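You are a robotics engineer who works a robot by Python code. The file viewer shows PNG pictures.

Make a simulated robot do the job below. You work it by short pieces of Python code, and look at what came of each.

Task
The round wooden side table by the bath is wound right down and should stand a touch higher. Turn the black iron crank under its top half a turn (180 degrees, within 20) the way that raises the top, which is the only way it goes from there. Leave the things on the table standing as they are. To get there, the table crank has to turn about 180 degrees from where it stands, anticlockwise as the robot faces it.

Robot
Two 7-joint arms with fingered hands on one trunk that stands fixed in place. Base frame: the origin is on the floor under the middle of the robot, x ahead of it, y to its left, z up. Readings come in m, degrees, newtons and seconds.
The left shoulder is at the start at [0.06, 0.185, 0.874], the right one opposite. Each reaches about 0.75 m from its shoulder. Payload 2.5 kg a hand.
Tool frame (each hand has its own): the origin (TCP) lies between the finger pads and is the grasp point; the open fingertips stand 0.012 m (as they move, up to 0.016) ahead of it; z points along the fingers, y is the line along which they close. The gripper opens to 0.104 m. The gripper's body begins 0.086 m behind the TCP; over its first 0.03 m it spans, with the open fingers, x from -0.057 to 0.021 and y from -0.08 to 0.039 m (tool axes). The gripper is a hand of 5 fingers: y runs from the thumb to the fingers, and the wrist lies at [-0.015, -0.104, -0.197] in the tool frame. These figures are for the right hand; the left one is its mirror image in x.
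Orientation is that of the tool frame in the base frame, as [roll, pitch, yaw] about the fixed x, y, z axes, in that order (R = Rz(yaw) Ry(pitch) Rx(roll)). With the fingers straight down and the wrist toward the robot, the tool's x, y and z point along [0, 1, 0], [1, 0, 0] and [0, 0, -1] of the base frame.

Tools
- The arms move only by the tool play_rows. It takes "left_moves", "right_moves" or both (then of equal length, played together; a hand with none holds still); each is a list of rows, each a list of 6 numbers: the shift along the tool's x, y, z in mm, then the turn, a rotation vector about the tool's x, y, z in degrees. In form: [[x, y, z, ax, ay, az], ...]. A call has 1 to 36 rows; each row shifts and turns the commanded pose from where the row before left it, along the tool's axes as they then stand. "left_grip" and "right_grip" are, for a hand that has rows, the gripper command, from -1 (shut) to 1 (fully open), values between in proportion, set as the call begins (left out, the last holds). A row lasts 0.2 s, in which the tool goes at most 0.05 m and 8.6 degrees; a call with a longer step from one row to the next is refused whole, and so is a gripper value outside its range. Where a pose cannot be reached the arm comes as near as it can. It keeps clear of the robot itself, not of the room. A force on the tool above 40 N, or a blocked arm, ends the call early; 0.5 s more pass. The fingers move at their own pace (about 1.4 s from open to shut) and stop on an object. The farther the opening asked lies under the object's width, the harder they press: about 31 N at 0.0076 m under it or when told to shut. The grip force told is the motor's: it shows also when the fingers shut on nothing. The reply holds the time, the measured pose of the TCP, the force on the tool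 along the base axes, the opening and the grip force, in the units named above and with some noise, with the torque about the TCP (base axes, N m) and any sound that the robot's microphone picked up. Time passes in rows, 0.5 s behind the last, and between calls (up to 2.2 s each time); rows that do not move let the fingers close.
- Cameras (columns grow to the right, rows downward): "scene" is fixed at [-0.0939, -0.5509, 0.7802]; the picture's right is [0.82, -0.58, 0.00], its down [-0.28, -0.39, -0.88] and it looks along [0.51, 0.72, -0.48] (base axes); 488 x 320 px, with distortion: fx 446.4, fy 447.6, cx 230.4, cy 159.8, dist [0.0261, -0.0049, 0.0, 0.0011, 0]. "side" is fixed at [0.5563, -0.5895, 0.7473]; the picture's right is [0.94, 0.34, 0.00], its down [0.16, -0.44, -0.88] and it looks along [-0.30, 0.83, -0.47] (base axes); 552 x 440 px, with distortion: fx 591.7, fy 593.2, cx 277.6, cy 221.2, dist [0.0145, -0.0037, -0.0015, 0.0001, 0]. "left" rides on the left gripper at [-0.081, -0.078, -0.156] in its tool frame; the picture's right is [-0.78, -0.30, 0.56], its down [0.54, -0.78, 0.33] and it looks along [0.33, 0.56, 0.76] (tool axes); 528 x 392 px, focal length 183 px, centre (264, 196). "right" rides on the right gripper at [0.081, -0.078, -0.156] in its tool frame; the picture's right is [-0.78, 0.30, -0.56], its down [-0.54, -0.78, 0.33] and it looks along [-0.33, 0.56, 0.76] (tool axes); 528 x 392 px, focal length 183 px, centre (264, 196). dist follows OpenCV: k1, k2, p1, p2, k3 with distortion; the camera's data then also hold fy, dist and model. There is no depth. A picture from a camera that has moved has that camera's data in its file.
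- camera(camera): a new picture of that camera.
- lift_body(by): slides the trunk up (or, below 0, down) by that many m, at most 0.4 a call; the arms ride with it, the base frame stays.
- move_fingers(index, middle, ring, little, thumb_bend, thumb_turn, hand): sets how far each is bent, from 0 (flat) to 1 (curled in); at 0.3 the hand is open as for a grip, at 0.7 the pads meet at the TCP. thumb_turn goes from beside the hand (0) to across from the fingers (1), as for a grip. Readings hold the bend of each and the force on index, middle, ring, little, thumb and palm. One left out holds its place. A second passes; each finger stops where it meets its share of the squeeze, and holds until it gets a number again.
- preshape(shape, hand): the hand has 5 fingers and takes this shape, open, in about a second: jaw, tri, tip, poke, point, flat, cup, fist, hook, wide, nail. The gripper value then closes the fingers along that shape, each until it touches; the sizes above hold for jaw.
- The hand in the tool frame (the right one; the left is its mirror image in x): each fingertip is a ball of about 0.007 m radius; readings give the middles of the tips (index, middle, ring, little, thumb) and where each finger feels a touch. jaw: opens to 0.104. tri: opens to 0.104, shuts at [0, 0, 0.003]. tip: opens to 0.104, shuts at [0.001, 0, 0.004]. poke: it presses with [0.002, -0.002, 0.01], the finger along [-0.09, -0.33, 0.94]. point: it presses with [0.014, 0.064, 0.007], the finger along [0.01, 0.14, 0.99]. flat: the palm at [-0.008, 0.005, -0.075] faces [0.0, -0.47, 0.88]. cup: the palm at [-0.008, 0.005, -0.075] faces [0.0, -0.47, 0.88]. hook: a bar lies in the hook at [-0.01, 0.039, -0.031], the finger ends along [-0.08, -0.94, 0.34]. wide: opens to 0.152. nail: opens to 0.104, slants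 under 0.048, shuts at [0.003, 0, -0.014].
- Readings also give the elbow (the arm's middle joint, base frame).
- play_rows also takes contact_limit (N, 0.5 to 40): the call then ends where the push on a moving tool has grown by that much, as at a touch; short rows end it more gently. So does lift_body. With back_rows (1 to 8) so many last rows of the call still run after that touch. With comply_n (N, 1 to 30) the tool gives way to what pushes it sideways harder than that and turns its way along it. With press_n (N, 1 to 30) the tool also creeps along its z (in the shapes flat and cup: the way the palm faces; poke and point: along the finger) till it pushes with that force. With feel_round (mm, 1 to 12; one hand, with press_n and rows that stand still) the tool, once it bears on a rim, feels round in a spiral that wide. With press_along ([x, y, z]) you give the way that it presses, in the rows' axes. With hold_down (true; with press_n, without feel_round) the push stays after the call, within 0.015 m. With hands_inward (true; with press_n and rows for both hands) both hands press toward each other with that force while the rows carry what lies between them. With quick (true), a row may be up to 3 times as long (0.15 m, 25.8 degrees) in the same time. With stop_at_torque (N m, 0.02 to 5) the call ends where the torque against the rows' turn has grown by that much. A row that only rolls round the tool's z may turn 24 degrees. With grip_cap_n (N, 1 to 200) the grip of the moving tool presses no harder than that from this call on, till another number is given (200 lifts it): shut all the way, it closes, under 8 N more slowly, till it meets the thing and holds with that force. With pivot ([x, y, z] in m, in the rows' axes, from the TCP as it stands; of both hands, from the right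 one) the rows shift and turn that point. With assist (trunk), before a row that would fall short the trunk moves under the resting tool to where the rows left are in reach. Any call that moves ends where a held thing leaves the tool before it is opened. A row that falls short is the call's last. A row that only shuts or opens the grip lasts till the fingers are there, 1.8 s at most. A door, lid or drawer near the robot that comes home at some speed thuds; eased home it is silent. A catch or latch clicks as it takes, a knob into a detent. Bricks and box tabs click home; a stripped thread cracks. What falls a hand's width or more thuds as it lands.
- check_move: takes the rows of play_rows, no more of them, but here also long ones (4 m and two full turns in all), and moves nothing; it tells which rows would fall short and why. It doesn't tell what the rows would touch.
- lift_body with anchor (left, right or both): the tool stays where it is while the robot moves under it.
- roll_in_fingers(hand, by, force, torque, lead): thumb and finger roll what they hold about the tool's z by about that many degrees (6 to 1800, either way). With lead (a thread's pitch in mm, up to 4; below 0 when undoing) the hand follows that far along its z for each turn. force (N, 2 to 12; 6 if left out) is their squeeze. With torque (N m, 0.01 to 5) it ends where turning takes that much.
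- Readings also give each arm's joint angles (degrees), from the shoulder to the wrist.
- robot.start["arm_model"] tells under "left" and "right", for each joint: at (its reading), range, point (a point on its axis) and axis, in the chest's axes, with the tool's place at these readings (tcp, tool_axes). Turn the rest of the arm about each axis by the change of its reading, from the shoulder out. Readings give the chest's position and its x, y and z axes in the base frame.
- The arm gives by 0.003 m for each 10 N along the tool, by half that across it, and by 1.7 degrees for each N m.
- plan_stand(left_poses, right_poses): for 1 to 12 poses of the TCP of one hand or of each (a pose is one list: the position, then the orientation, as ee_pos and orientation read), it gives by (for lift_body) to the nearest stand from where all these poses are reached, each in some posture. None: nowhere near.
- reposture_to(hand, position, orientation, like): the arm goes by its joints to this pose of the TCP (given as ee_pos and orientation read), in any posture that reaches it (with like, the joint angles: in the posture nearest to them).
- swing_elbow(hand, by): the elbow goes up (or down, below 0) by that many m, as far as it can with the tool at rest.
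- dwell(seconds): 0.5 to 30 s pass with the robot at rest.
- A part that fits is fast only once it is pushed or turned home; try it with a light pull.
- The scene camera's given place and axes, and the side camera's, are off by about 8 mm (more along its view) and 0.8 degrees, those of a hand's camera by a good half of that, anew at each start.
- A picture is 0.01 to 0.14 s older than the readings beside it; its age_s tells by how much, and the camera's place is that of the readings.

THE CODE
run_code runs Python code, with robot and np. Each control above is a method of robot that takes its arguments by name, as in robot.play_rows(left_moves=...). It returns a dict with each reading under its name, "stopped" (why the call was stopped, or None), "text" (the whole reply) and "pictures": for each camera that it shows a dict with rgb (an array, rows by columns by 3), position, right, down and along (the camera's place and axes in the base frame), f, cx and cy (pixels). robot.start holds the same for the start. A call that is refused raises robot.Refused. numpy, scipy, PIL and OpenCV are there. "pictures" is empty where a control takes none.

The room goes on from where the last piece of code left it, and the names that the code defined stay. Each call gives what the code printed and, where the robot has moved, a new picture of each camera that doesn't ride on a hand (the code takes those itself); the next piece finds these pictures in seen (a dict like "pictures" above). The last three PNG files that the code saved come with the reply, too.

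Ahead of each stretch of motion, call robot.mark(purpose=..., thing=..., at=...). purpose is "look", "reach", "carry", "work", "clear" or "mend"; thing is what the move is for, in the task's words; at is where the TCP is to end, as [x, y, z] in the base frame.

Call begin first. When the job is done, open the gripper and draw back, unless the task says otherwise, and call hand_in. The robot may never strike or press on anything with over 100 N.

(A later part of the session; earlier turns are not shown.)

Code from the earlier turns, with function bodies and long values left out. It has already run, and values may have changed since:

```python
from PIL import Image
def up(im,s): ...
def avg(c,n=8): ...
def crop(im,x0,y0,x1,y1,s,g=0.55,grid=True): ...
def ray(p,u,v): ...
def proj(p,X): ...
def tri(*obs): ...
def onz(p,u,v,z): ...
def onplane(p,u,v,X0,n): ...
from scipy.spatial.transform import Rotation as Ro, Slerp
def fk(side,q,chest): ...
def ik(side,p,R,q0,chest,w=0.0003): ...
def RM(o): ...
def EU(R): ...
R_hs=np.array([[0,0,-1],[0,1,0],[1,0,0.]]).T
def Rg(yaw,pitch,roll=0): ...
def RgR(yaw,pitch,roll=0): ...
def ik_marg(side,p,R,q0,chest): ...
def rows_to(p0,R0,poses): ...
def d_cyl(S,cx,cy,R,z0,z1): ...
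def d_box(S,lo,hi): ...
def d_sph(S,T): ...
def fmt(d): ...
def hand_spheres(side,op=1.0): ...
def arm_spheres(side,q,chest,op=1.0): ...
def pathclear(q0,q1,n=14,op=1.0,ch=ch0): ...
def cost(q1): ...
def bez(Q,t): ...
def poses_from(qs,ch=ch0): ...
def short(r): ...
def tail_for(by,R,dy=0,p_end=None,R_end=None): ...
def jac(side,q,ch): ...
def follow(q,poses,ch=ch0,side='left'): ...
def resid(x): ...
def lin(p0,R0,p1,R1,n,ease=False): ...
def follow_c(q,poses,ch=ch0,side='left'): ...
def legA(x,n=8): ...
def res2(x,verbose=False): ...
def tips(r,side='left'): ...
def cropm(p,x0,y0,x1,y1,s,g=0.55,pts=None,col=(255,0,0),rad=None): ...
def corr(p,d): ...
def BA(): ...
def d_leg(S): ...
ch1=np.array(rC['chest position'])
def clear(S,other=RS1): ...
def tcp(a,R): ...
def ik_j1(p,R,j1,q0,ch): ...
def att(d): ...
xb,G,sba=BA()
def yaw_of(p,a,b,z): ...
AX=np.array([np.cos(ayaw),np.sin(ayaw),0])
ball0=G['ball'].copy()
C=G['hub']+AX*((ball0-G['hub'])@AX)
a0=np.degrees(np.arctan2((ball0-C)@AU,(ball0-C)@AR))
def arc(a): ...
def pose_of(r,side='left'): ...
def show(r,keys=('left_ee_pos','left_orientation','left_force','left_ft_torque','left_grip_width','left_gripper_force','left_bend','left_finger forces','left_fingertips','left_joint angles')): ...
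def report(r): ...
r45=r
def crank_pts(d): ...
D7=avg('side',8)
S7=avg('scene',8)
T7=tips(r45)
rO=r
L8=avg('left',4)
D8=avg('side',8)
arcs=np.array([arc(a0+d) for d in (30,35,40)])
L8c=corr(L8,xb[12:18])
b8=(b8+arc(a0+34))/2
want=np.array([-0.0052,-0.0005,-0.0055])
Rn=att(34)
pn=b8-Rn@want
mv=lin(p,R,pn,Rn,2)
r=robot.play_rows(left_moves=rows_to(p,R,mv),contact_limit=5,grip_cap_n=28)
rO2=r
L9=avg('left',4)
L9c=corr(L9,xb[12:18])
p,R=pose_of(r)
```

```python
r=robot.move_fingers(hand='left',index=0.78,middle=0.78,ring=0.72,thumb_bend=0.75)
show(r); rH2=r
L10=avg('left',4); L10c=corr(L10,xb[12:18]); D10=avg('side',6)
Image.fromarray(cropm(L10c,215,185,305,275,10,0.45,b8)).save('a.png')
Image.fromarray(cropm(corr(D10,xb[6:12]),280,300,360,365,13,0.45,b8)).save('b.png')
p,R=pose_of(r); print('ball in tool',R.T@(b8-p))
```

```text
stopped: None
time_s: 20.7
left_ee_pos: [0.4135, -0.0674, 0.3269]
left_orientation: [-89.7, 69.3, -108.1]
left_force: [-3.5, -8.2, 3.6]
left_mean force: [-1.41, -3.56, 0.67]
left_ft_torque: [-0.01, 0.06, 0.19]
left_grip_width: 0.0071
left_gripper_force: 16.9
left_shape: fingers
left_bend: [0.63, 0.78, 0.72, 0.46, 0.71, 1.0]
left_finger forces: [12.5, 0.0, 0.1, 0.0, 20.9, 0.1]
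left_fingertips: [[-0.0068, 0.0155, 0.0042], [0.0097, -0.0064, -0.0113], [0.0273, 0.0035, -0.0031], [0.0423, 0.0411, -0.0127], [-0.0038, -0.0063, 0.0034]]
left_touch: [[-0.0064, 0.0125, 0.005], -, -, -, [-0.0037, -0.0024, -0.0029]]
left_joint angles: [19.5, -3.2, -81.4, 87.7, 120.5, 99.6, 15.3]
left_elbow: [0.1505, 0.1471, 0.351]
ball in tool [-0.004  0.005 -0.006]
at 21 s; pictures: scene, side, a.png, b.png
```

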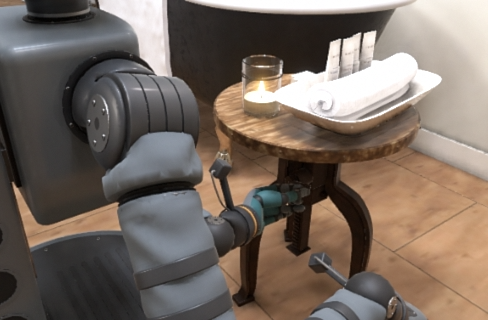

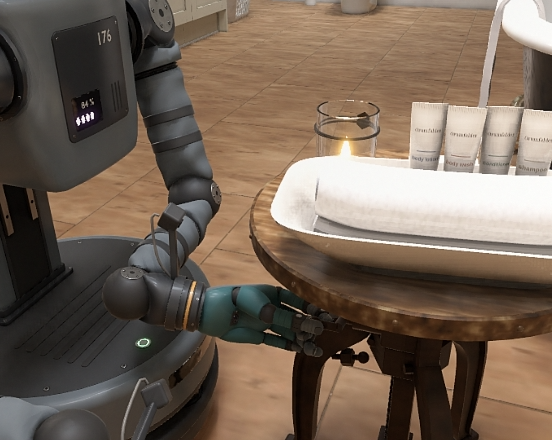

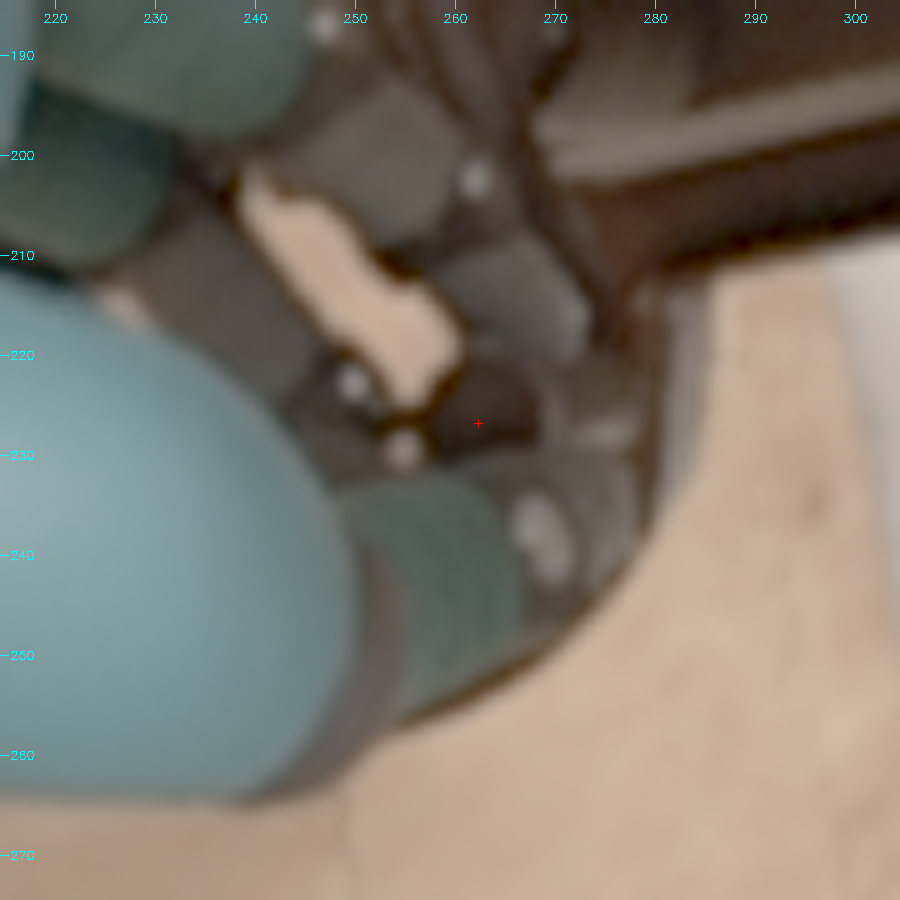

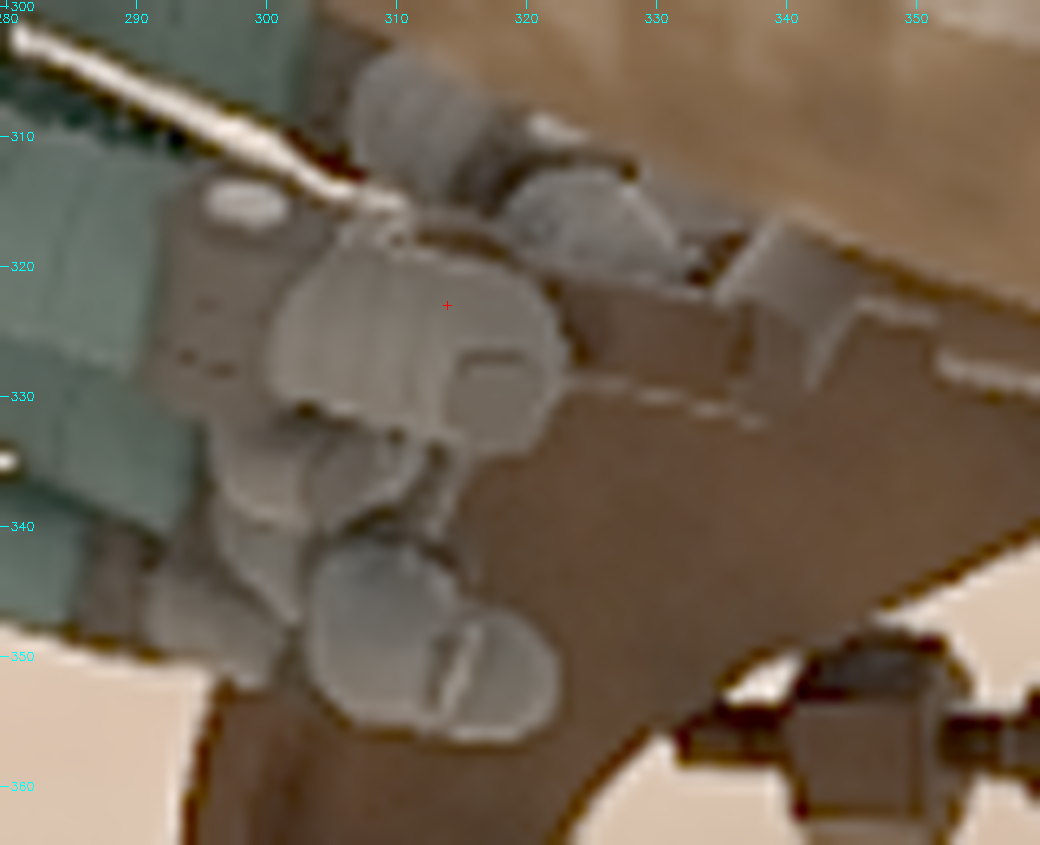

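```python
bt=np.array([-0.0035,0.005,-0.0055])
rad=0.0533
pc,Rc=pose_of(rO2)
seg=[(tcp(a0+d,att(d)),att(d)) for d in (36,40,46,53,60,67,74,80)]
print(np.array(rows_to(pc,Rc,seg)).round(1))
robot.mark(purpose='work',thing='table crank',at=[float(v) for v in tcp(a0+180,att(180))])
r=robot.play_rows(left_moves=rows_to(pc,Rc,seg)); pc,Rc=seg[-1]
show(r); report(r); r80=r
L11=avg('left',4); S11=avg('scene',6)
Image.fromarray(cropm(corr(L11,xb[12:18]),205,175,315,285,9,0.45,crank_pts(80))).save('a.png')
Image.fromarray(cropm(corr(S11,xb[0:6]),250,140,330,220,12,0.45,crank_pts(80))).save('b.png')
```

```text
[[-3.  -3.8 -1.2 -0.1 -0.   0.2]
 [-3.7 -0.  -0.4  0.   0.   0.4]
 [-5.5  0.5 -0.8 -0.  -0.   0.6]
 [-6.2  1.3 -1.1  0.   0.   0.7]
 [-6.   2.1 -1.3  0.  -0.   0.7]
 [-5.6  2.9 -1.5 -0.  -0.   0.7]
 [-5.1  3.6 -1.7  0.   0.   0.7]
 [-3.9  3.6 -1.6  0.  -0.   0.6]]
stopped: stopped in row 7 (left hand): the held thing left the tool; the commanded pose is now the measured one
time_s: 22.4
left_ee_pos: [0.4082, -0.0558, 0.3443]
left_orientation: [-92.5, 71.8, -110.6]
left_force: [-6.7, 0.1, 2.4]
left_ft_torque: [0.02, 0.06, -0.02]
left_grip_width: 0.0
left_gripper_force: 3.8
left_shape: fingers
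left_bend: [0.7, 0.77, 0.72, 0.46, 0.76, 0.96]
left_finger forces: [0.0, 7.1, 0.0, 0.0, 0.0, 0.1]
left_fingertips: [[-0.0064, 0.0093, 0.0017], [0.0099, -0.005, -0.0108], [0.0267, 0.0017, -0.0029], [0.0423, 0.0411, -0.0127], [-0.0131, 0.0029, -0.0013]]
left_touch: [-, [0.0079, -0.0015, -0.0049], -, -, -]
left_joint angles: [18.0, -1.2, -80.0, 93.8, 117.9, 100.6, 8.5]
left_elbow: [0.1482, 0.1607, 0.3493]
left joints allow a turn about the tool's z of: [60.0, -80.0]
stopped in row 7 (left hand): the held thing left the tool; the commanded pose is now the measured one
turned 56.4  r 0.0517 ax -0.0043  F rad 1.4 tan 2.0 ax -6.7
at 22 s; pictures: scene, side, a.png, b.png
```

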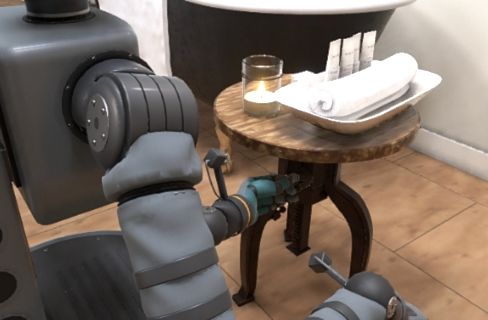

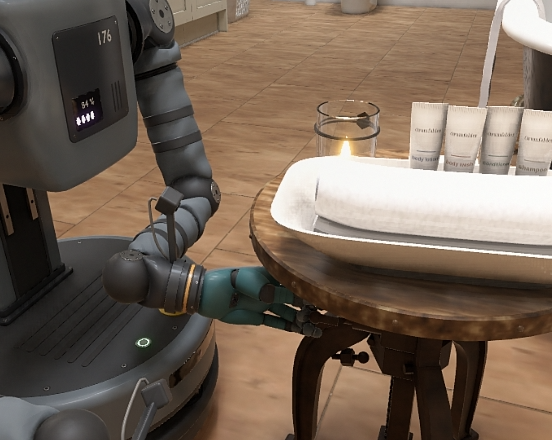

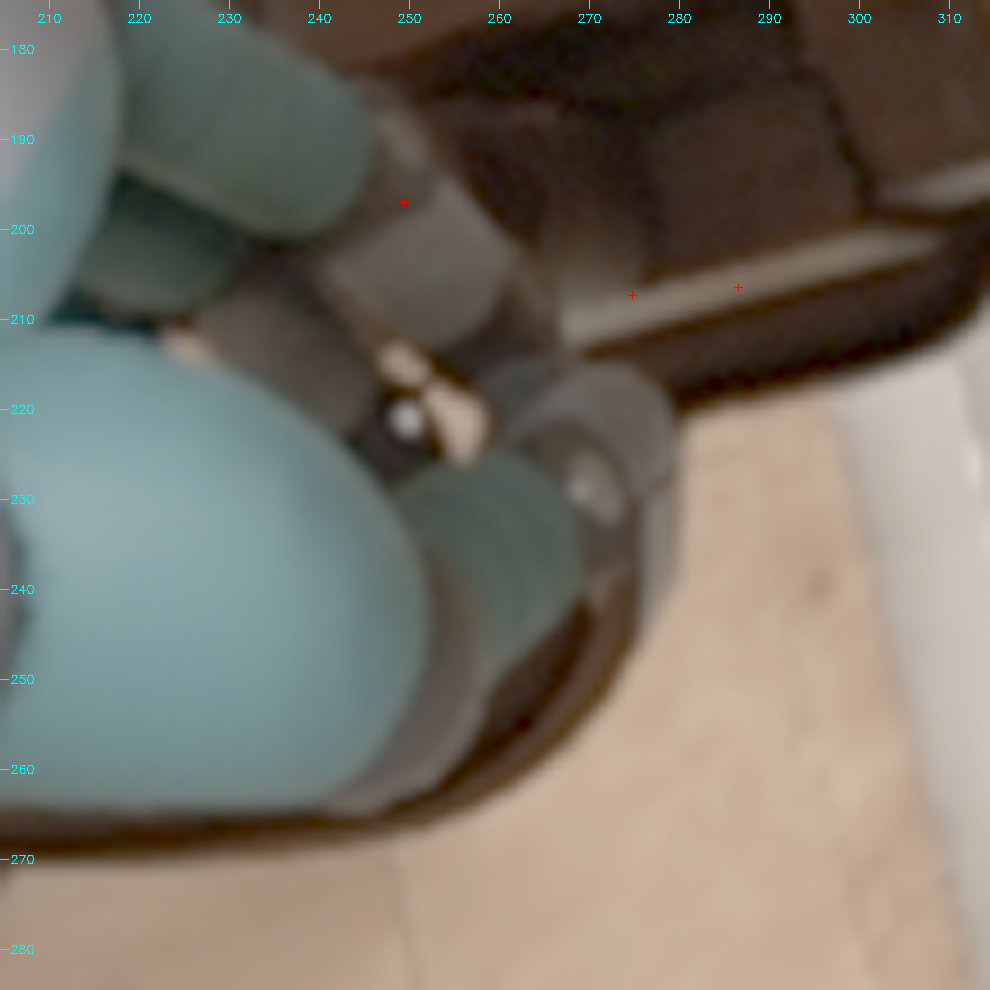

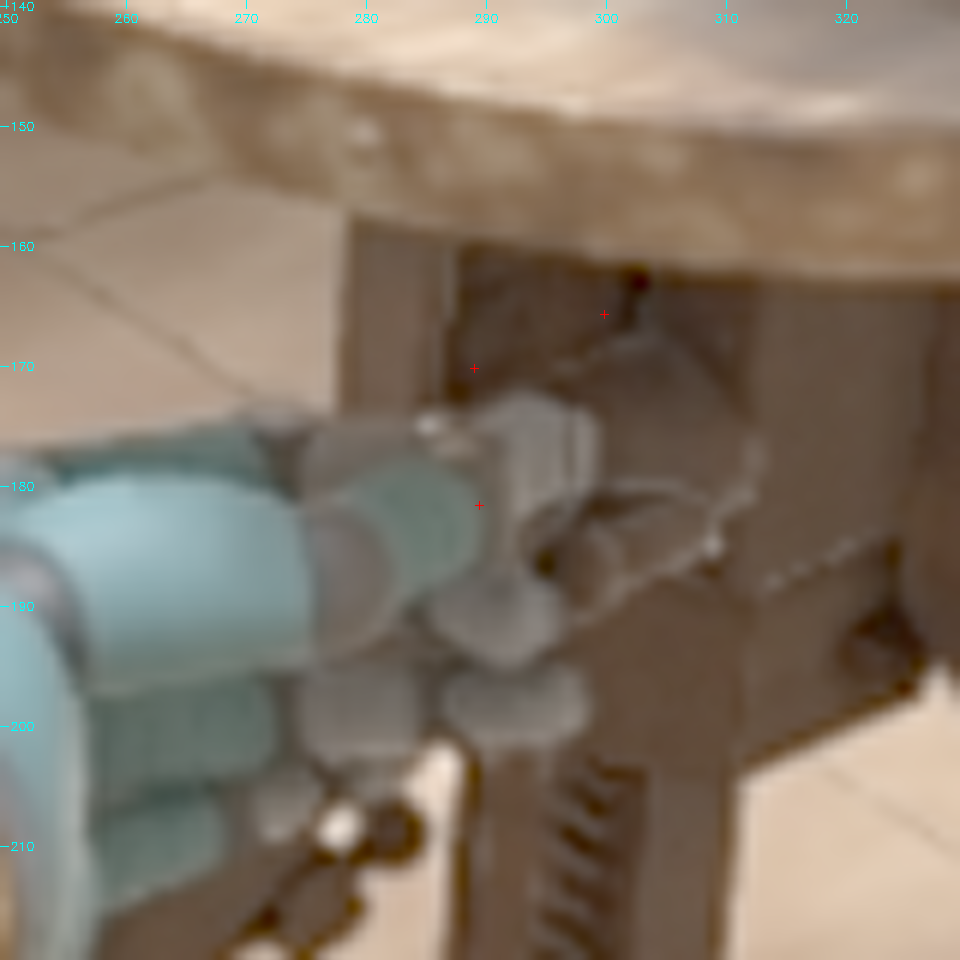

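```python
D11=avg('side',8)
arcs=np.array([arc(a0+d) for d in (35,40,45,50,55)])
Image.fromarray(cropm(corr(D11,xb[6:12]),280,295,360,350,14,0.45,np.r_[arcs,arcs+AX*0.028])).save('a.png')
Image.fromarray(cropm(corr(S11,xb[0:6]),275,165,320,205,22,0.45,np.r_[arcs,arcs+AX*0.028])).save('b.png')
Image.fromarray(crop(L11['rgb'],0,0,528,392,2,0.6,False)).save('c.png')
p,R=pose_of(r80)
for d in (40,45,50): print(d,R.T@(arc(a0+d)-p))
```

```text
40 [0.01  0.002 0.002]
45 [0.006 0.002 0.001]
50 [0.001 0.003 0.   ]
at 22 s; pictures: a.png, b.png, c.png
```

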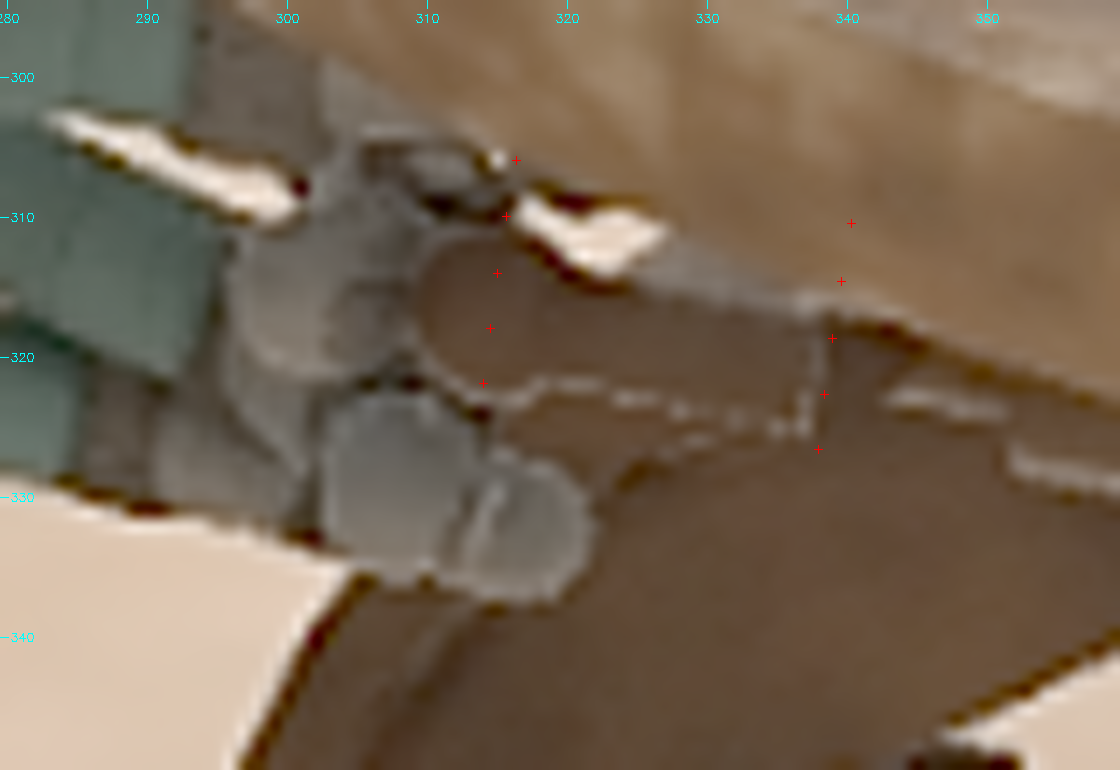

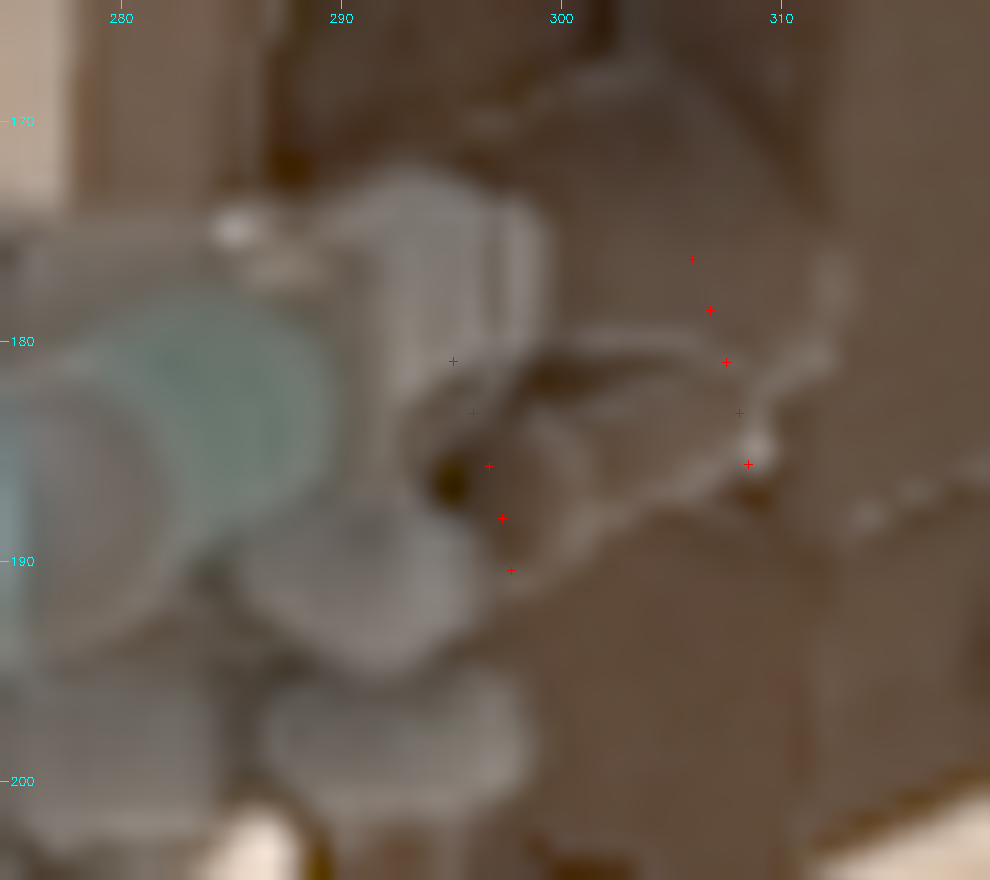

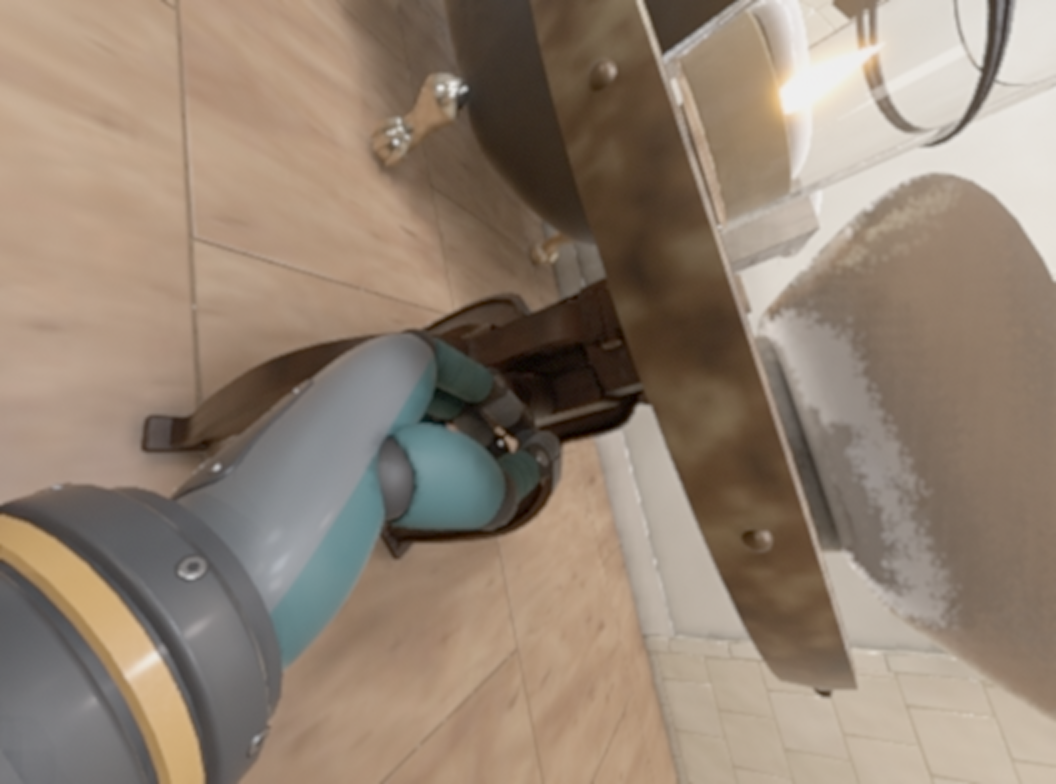

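```python
def Rp_(beta,psi):
    return Ro.from_euler('z',1,degrees=True).as_matrix()@Ro.from_euler('x',-psi,degrees=True).as_matrix()@Ro.from_euler('z',-beta,degrees=True).as_matrix()@R_hs
def psi_of(d): return np.interp(d,[41,180],[-40,44])
def pad_spheres(tipy,tipz,beta):
    f=np.array([np.sin(np.radians(beta)),np.cos(np.radians(beta))]); S=[]
    for x,sh in [(-0.007,0.003),(0.0105,0),(0.028,0.004),(0.045,0.02)]:
        for s_,r_ in [(0,0.008),(0.02,0.009),(0.04,0.01),(0.06,0.011),(0.08,0.013),(0.095,0.014)]:
            y,z=np.array([tipy,tipz])-f*(s_+sh); S.append((x,y,z,r_))
    S+=[(-0.003,0.0,0.0,0.009),(-0.003,-0.022,-0.02,0.012),(0,-0.038,-0.055,0.017)]
    return np.r_[np.array(S),hand_spheres('left')[23:]]
def arm_sph2(q,H):
    p,R,pts=fk('left',q,ch1); S=np.c_[H[:,:3]@R.T+p,H[:,3]]
    return np.r_[S,arm_spheres('left',q,ch1)[-10:]]
def crank_sph(d):
    b=arc(a0+d); e=b+AX*0.028; h=C+AX*0.028
    return np.array([(*b,0.008)]+[(*(b+AX*t),0.0058) for t in (0.008,0.014,0.02,0.028)]+[(*(e+(h-e)*t),0.0055) for t in np.linspace(0.15,0.8,6)]+[(*(h+AX*0.01),0.014)])
beta=53; tipyz=np.array([0.099,-0.013])
def groove(beta,tipyz,ov=0.022,xg=0.019,nn=0.013):
    f=np.array([np.sin(np.radians(beta)),np.cos(np.radians(beta))]); n=np.array([f[1],-f[0]])
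    return np.r_[xg,tipyz-f*ov+n*nn]
gb=groove(beta,tipyz); print(gb)
def push_pose(d,gap=0):
    R=Rp_(beta,psi_of(d)); n=R@np.array([0,np.cos(np.radians(beta)),-np.sin(np.radians(beta))])
    return arc(a0+d)-R@gb-n*gap,R
p_,R_=pose_of(r80); pPre,RPre=push_pose(41.5,0.02); print(p_,pPre,np.linalg.norm(Ro.from_matrix(RPre@R_.T).as_rotvec(degrees=True)))
# back off first, then swing round under the grip
n=10; rv=Ro.from_matrix(RPre@R_.T).as_rotvec(); ctl=[p_,p_+[-0.04,0,0],pPre+[0.0,0.02,0.01],pPre]
tt=np.arange(1,n+1)/n; wr=np.interp(tt,[0,0.1,0.2,1],[0,0.02,0.1,1])
away=[(p,Ro.from_rotvec(rv*w).as_matrix()@R_) for p,w in zip(bez(np.array(ctl),tt),wr)]
pushp=[push_pose(d) for d in np.arange(41.5,182,20)]
q0=np.array(r80['left_joint angles']); qs=follow(q0,away+pushp,ch1)
Hc=hand_spheres('left',0.0); Hp=pad_spheres(*tipyz,beta)
for q in qs[:n]: S=arm_sph2(q,Hc); print(q.round(0),fmt(clear(S)),'crank',d_sph(S,crank_sph(41.5)).min().round(3))
for q,d in zip(qs[n:],np.arange(41.5,182,20)): S=arm_sph2(q,Hp); print(d,q.round(0),fmt(clear(S)),'hub',d_sph(S,crank_sph(d)[-1:]).min().round(3))
print(robot.check_move(left_moves=rows_to(p_,R_,away+pushp))['text']); print(np.array(rows_to(p_,R_,away)).round(1))
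```

```text
[ 0.019  0.089 -0.037]
[ 0.408 -0.056  0.344] [ 0.362 -0.149  0.284] 64.3534635871101
[ 17.  -1. -81.  94. 117. 102.   7.] top=0.056 base=0.073 estop=0.071 torso=0.028 leg=0.048 other=0.108 crank -0.007
[ 17.   0. -84.  95. 116. 101.   4.] top=0.063 base=0.070 estop=0.069 torso=0.027 leg=0.053 other=0.112 crank 0.001
[ 18.   2. -87.  96. 116. 100.  -0.] top=0.068 base=0.065 estop=0.068 torso=0.029 leg=0.056 other=0.108 crank 0.007
[ 19.   2. -89.  96. 116.  99.  -5.] top=0.069 base=0.060 estop=0.066 torso=0.031 leg=0.059 other=0.100 crank 0.018
[ 20.   3. -91.  95. 117.  97. -10.] top=0.071 base=0.056 estop=0.063 torso=0.032 leg=0.062 other=0.092 crank 0.023
[ 21.   3. -93.  94. 118.  95. -14.] top=0.073 base=0.052 estop=0.062 torso=0.034 leg=0.065 other=0.083 crank 0.03
[ 22.   3. -95.  94. 120.  93. -19.] top=0.075 base=0.051 estop=0.060 torso=0.036 leg=0.069 other=0.075 crank 0.034
[ 24.   3. -96.  93. 122.  90. -24.] top=0.076 base=0.051 estop=0.060 torso=0.039 leg=0.074 other=0.067 crank 0.039
[ 26.   3. -97.  94. 124.  88. -30.] top=0.076 base=0.054 estop=0.061 torso=0.042 leg=0.079 other=0.062 crank 0.045
[ 28.   4. -98.  95. 127.  86. -36.] top=0.075 base=0.058 estop=0.065 torso=0.046 leg=0.085 other=0.058 crank 0.047
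41.5 [ 29.   7. -98. 101. 128.  87. -39.] top=0.067 base=0.070 estop=0.074 torso=0.044 leg=0.063 other=0.064 hub 0.034
61.5 [ 28.  10. -96. 106. 125.  85. -30.] top=0.046 base=0.084 estop=0.084 torso=0.035 leg=0.064 other=0.067 hub 0.031
81.5 [ 28.  14. -95. 111. 122.  84. -20.] top=0.031 base=0.095 estop=0.090 torso=0.029 leg=0.053 other=0.086 hub 0.028
101.5 [ 27.  18. -94. 115. 118.  82.  -8.] top=0.022 base=0.100 estop=0.093 torso=0.027 leg=0.038 other=0.112 hub 0.026
121.5 [ 26.  22. -94. 117. 113.  80.   6.] top=0.018 base=0.101 estop=0.091 torso=0.029 leg=0.021 other=0.140 hub 0.024
141.5 [ 25.  26. -93. 117. 108.  79.  21.] top=0.010 base=0.094 estop=0.081 torso=0.032 leg=0.010 other=0.166 hub 0.022
161.5 [ 23.  28. -93. 115. 102.  80.  37.] top=0.010 base=0.078 estop=0.065 torso=0.037 leg=0.010 other=0.189 hub 0.022
181.5 [ 22.  29. -93. 112.  98.  81.  53.] top=0.017 base=0.059 estop=0.046 torso=0.046 leg=0.010 other=0.205 hub 0.021
every row is in reach
left fingertips at the last pose, as now bent (base frame): [[0.369, 0.003, 0.4], [0.35, -0.007, 0.387], [0.361, -0.02, 0.376], [0.387, -0.009, 0.343], [0.362, 0.008, 0.405]]
[[  3.2  -4.7  -9.8   0.6   0.6   1. ]
 [  6.3  -6.8  -6.7   2.3   2.3   4. ]
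 [  8.3  -9.1  -3.5   3.2   3.2   5.6]
 [  8.8 -11.1  -0.1   3.2   3.2   5.6]
 [  8.3 -12.4   3.    3.2   3.2   5.6]
 [  6.9 -12.8   5.5   3.2   3.2   5.6]
 [  4.9 -12.3   7.2   3.2   3.2   5.6]
 [  2.8 -10.9   8.    3.2   3.2   5.6]
 [  0.8  -8.7   7.7   3.2   3.2   5.6]
 [ -0.7  -5.8   6.2   3.2   3.2   5.6]]
at 22 s; pictures: scene, side
```

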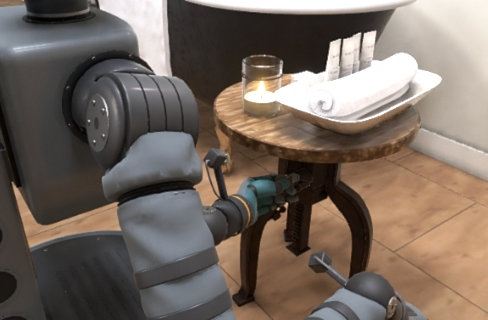

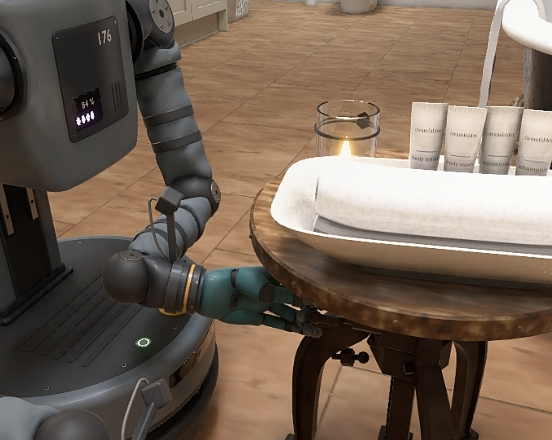

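```python
robot.mark(purpose='mend',thing='table crank',at=[float(v) for v in push_pose(41.5)[0]])
r=robot.play_rows(left_moves=rows_to(p_,R_,away),grip_cap_n=200); show(r)
if r['stopped'] is None:
    r=robot.move_fingers(hand='left',index=0.05,middle=0.05,ring=0.05,little=0.05,thumb_bend=0.95,thumb_turn=1.0); show(r)
rF=r
L12=avg('left',4); D12=avg('side',6); S12=avg('scene',6); T12=tips(rF); print(T12)
KP=crank_pts(41.5)
Image.fromarray(cropm(corr(L12,xb[12:18]),160,100,340,280,6,0.5,np.r_[KP,T12])).save('a.png')
Image.fromarray(cropm(corr(D12,xb[6:12]),170,270,380,440,6,0.6,np.r_[KP,T12])).save('b.png')
Image.fromarray(cropm(corr(S12,xb[0:6]),210,150,350,270,8,0.55,np.r_[KP,T12])).save('c.png')
```

```text
stopped: None
time_s: 25.0
left_ee_pos: [0.3642, -0.1498, 0.2828]
left_orientation: [142.6, 50.6, 90.6]
left_force: [-0.6, 0.3, 0.6]
left_ft_torque: [0.01, -0.02, -0.01]
left_grip_width: 0.0
left_gripper_force: 0.2
left_shape: fingers
left_bend: [0.7, 0.78, 0.72, 0.46, 0.76, 0.96]
left_finger forces: [0.1, 0.0, 0.0, 0.0, 0.0, 0.0]
left_fingertips: [[-0.0064, 0.0093, 0.0017], [0.0102, -0.0082, -0.0124], [0.0267, 0.0017, -0.0029], [0.0423, 0.0411, -0.0127], [-0.0131, 0.0036, -0.0008]]
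left_joint angles: [24.3, 4.3, -94.5, 94.4, 123.5, 82.4, -38.0]
left_elbow: [0.1685, 0.1862, 0.3575]
left joints allow a turn about the tool's z of: [210.0, -40.0]
stopped: None
time_s: 26.3
left_ee_pos: [0.3644, -0.1496, 0.2829]
left_orientation: [142.6, 50.6, 90.7]
left_force: [0.0, -0.7, 0.0]
left_mean force: [0.0, -0.14, -0.17]
left_ft_torque: [-0.01, 0.02, 0.01]
left_grip_width: 0.0294
left_gripper_force: 0.0
left_shape: fingers
left_bend: [0.23, 0.37, 0.31, 0.12, 1.0, 0.71]
left_finger forces: [0.0, 0.0, 0.0, 0.0, 0.1, 0.1]
left_fingertips: [[-0.0093, 0.0695, -0.0014], [0.0109, 0.048, 0.0083], [0.0287, 0.0597, 0.0003], [0.0503, 0.0691, -0.028], [-0.0118, 0.0329, -0.0264]]
left_joint angles: [24.3, 4.3, -94.4, 94.5, 123.4, 82.4, -37.9]
left_elbow: [0.1685, 0.1862, 0.3575]
[[ 0.418 -0.121  0.318]
 [ 0.407 -0.125  0.289]
 [ 0.411 -0.103  0.284]
 [ 0.401 -0.068  0.285]
 [ 0.374 -0.125  0.318]]
at 26 s; pictures: scene, side, a.png, b.png, c.png
```

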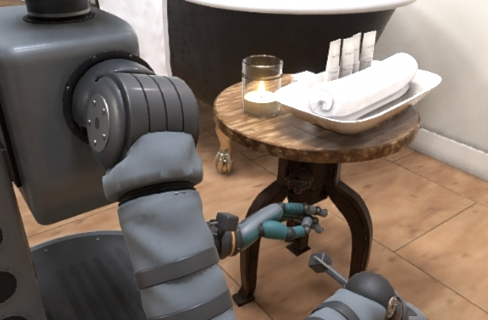

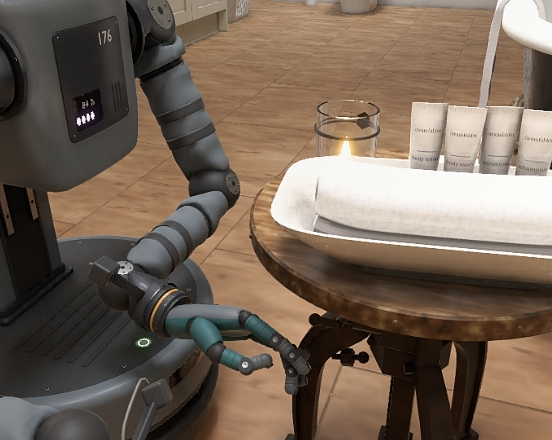

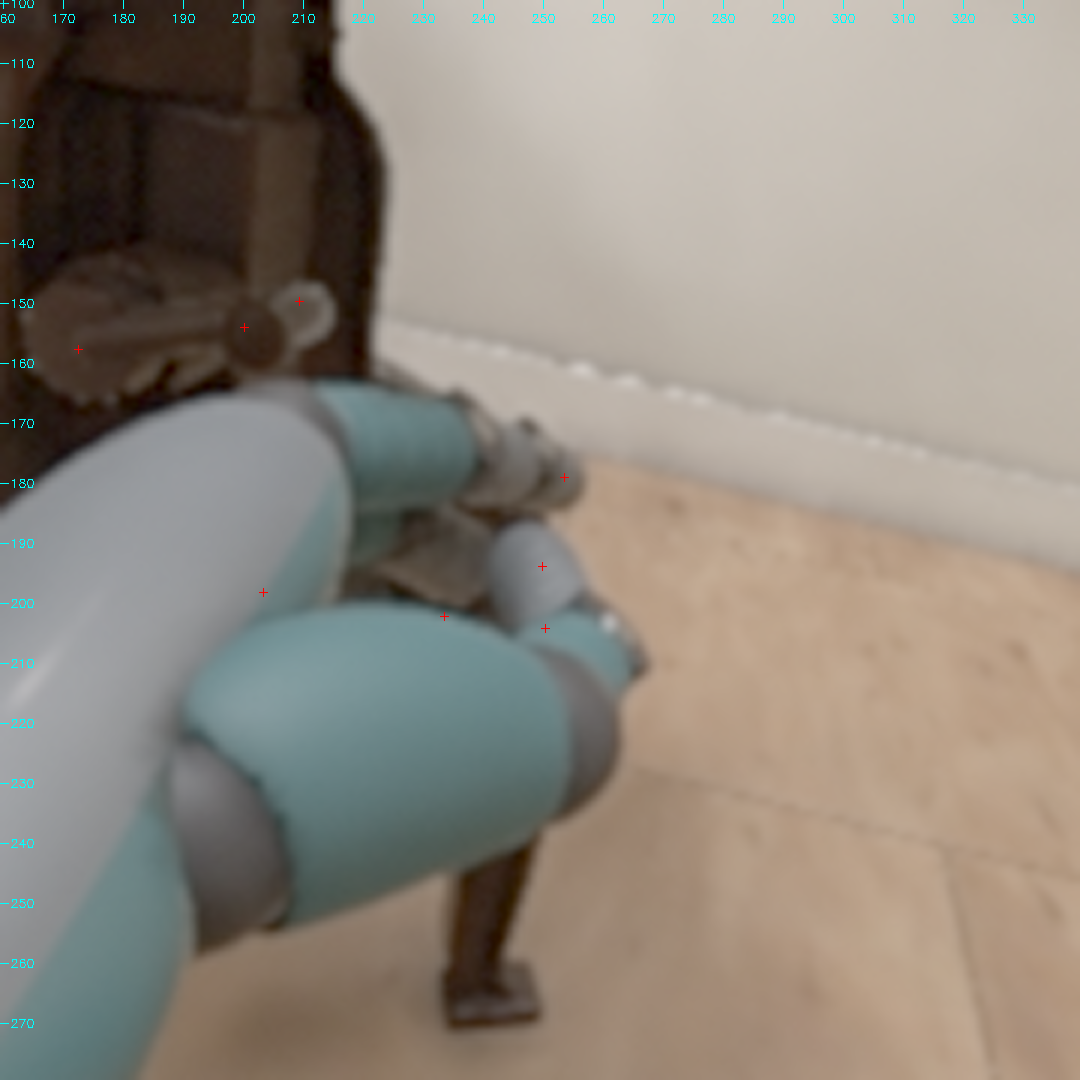

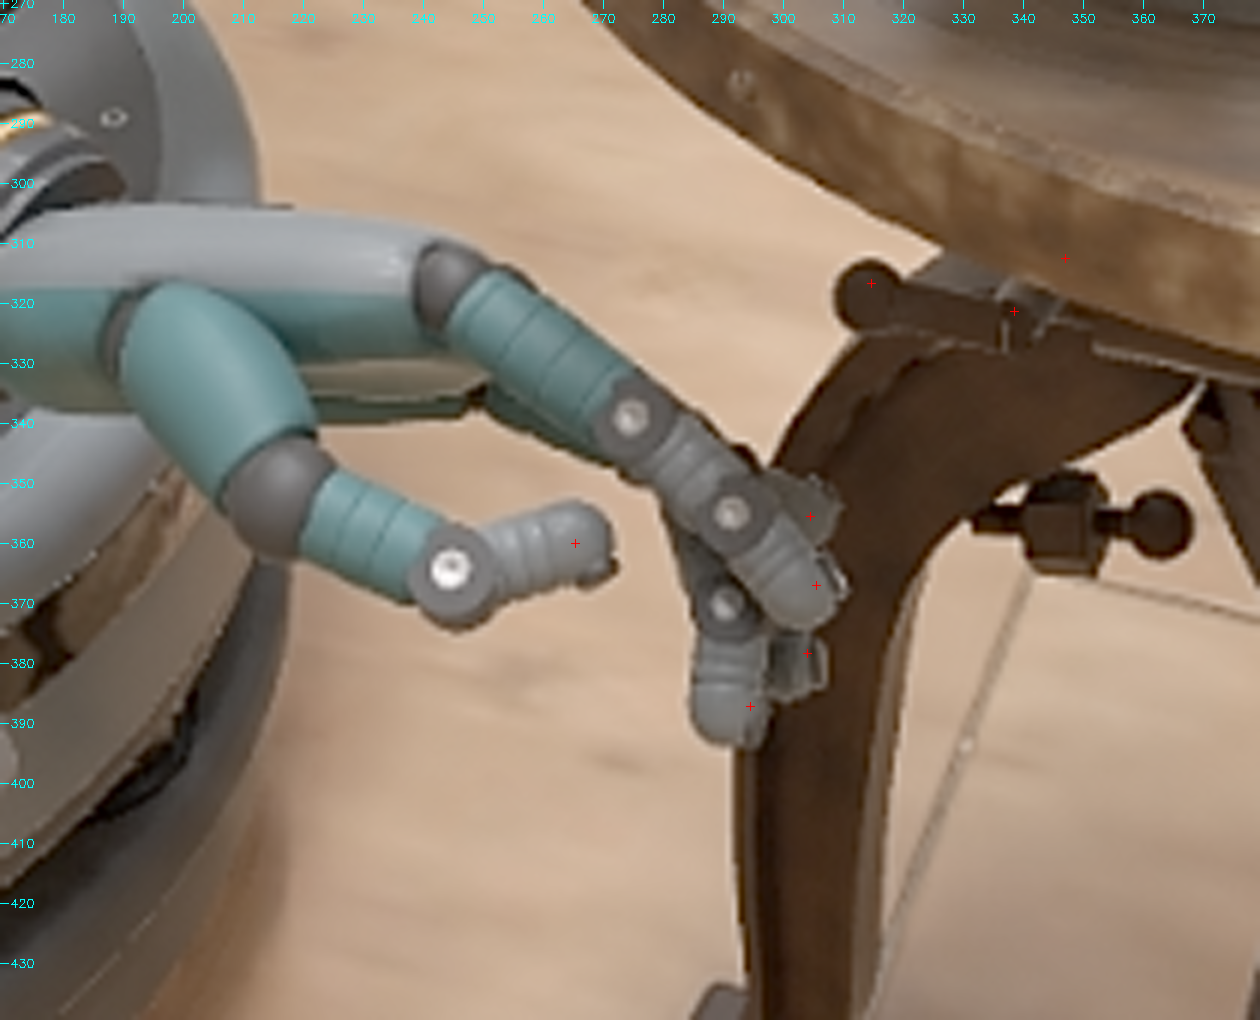

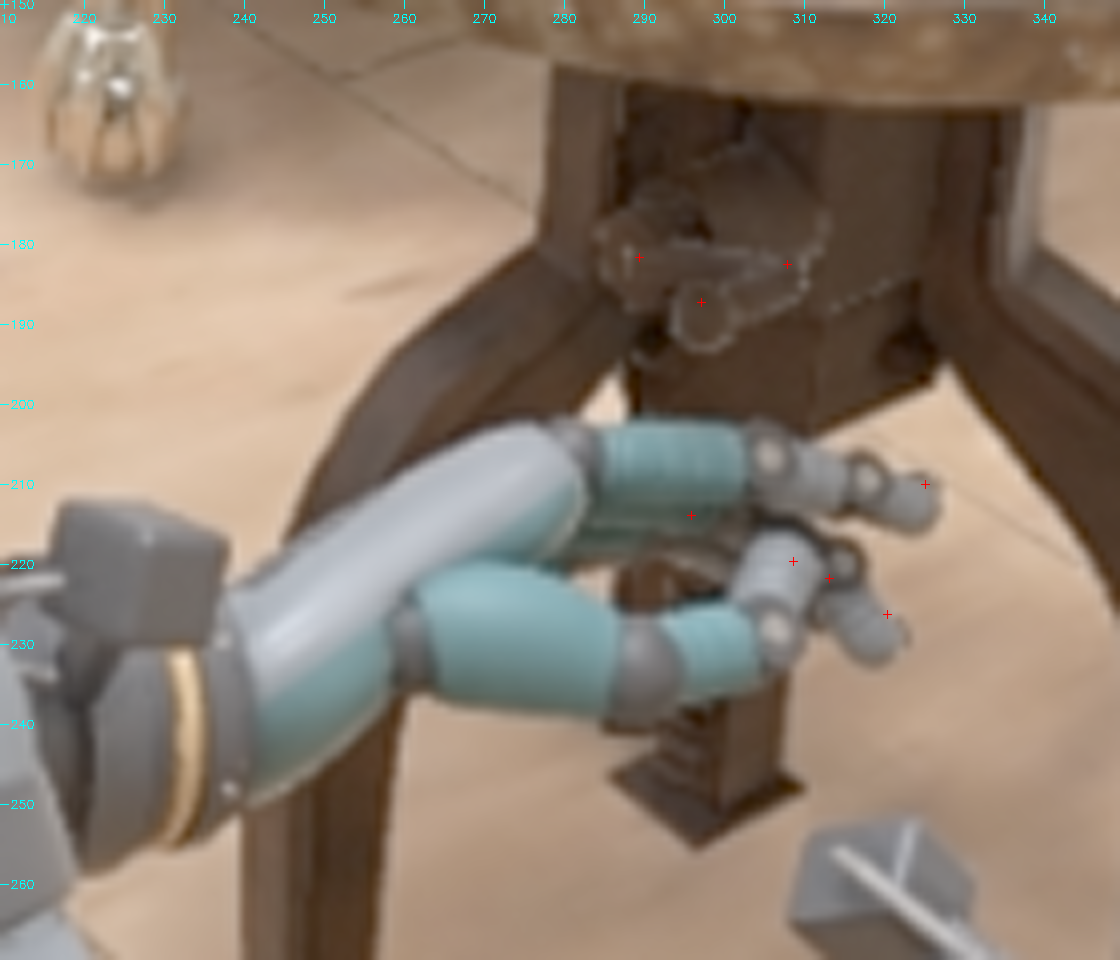

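```python
r=robot.camera(camera='side'); show(r); rF=r
L12=avg('left',4); D12=avg('side',6); S12=avg('scene',6); T12=tips(rF); print(T12)
KP=crank_pts(39)
Image.fromarray(cropm(corr(L12,xb[12:18]),150,110,300,240,7,0.5,np.r_[KP,T12])).save('a.png')
Image.fromarray(cropm(corr(D12,xb[6:12]),170,270,380,420,6,0.6,np.r_[KP,T12])).save('b.png')
Image.fromarray(cropm(corr(S12,xb[0:6]),210,150,350,270,8,0.55,np.r_[KP,T12])).save('c.png')
```

```text
stopped: None
taken
Traceback (most recent call last):
  File "code42", line 3, in <module>
    L12=avg('left',4); D12=avg('side',6); S12=avg('scene',6); T12=tips(rF); print(T12)
                                                                  ~~~~^^^^
  File "code23", line 3, in tips
    return np.array(r[side+'_fingertips'])@RM(r[side+'_orientation']).T+np.array(r[side+'_ee_pos'])
                    ~^^^^^^^^^^^^^^^^^^^^
KeyError: 'left_fingertips'
at 26 s; pictures: none, as the robot has not moved
```

```python
KP=crank_pts(39)
Image.fromarray(cropm(corr(L12,xb[12:18]),150,110,300,240,7,0.5,np.r_[KP,T12])).save('a.png')
Image.fromarray(cropm(corr(D12,xb[6:12]),170,270,380,420,6,0.6,np.r_[KP,T12])).save('b.png')
Image.fromarray(cropm(corr(S12,xb[0:6]),210,150,350,270,8,0.55,np.r_[KP,T12])).save('c.png')
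print(robot.check_move(left_moves=[[0,0,0,0,0,0]])['text'])
```

```text
every row is in reach
left fingertips at the last pose, as now bent (base frame): [[0.418, -0.12, 0.319], [0.407, -0.124, 0.29], [0.41, -0.102, 0.284], [0.401, -0.067, 0.286], [0.373, -0.125, 0.319]]
at 26 s; pictures: scene, side, a.png, b.png, c.png
```

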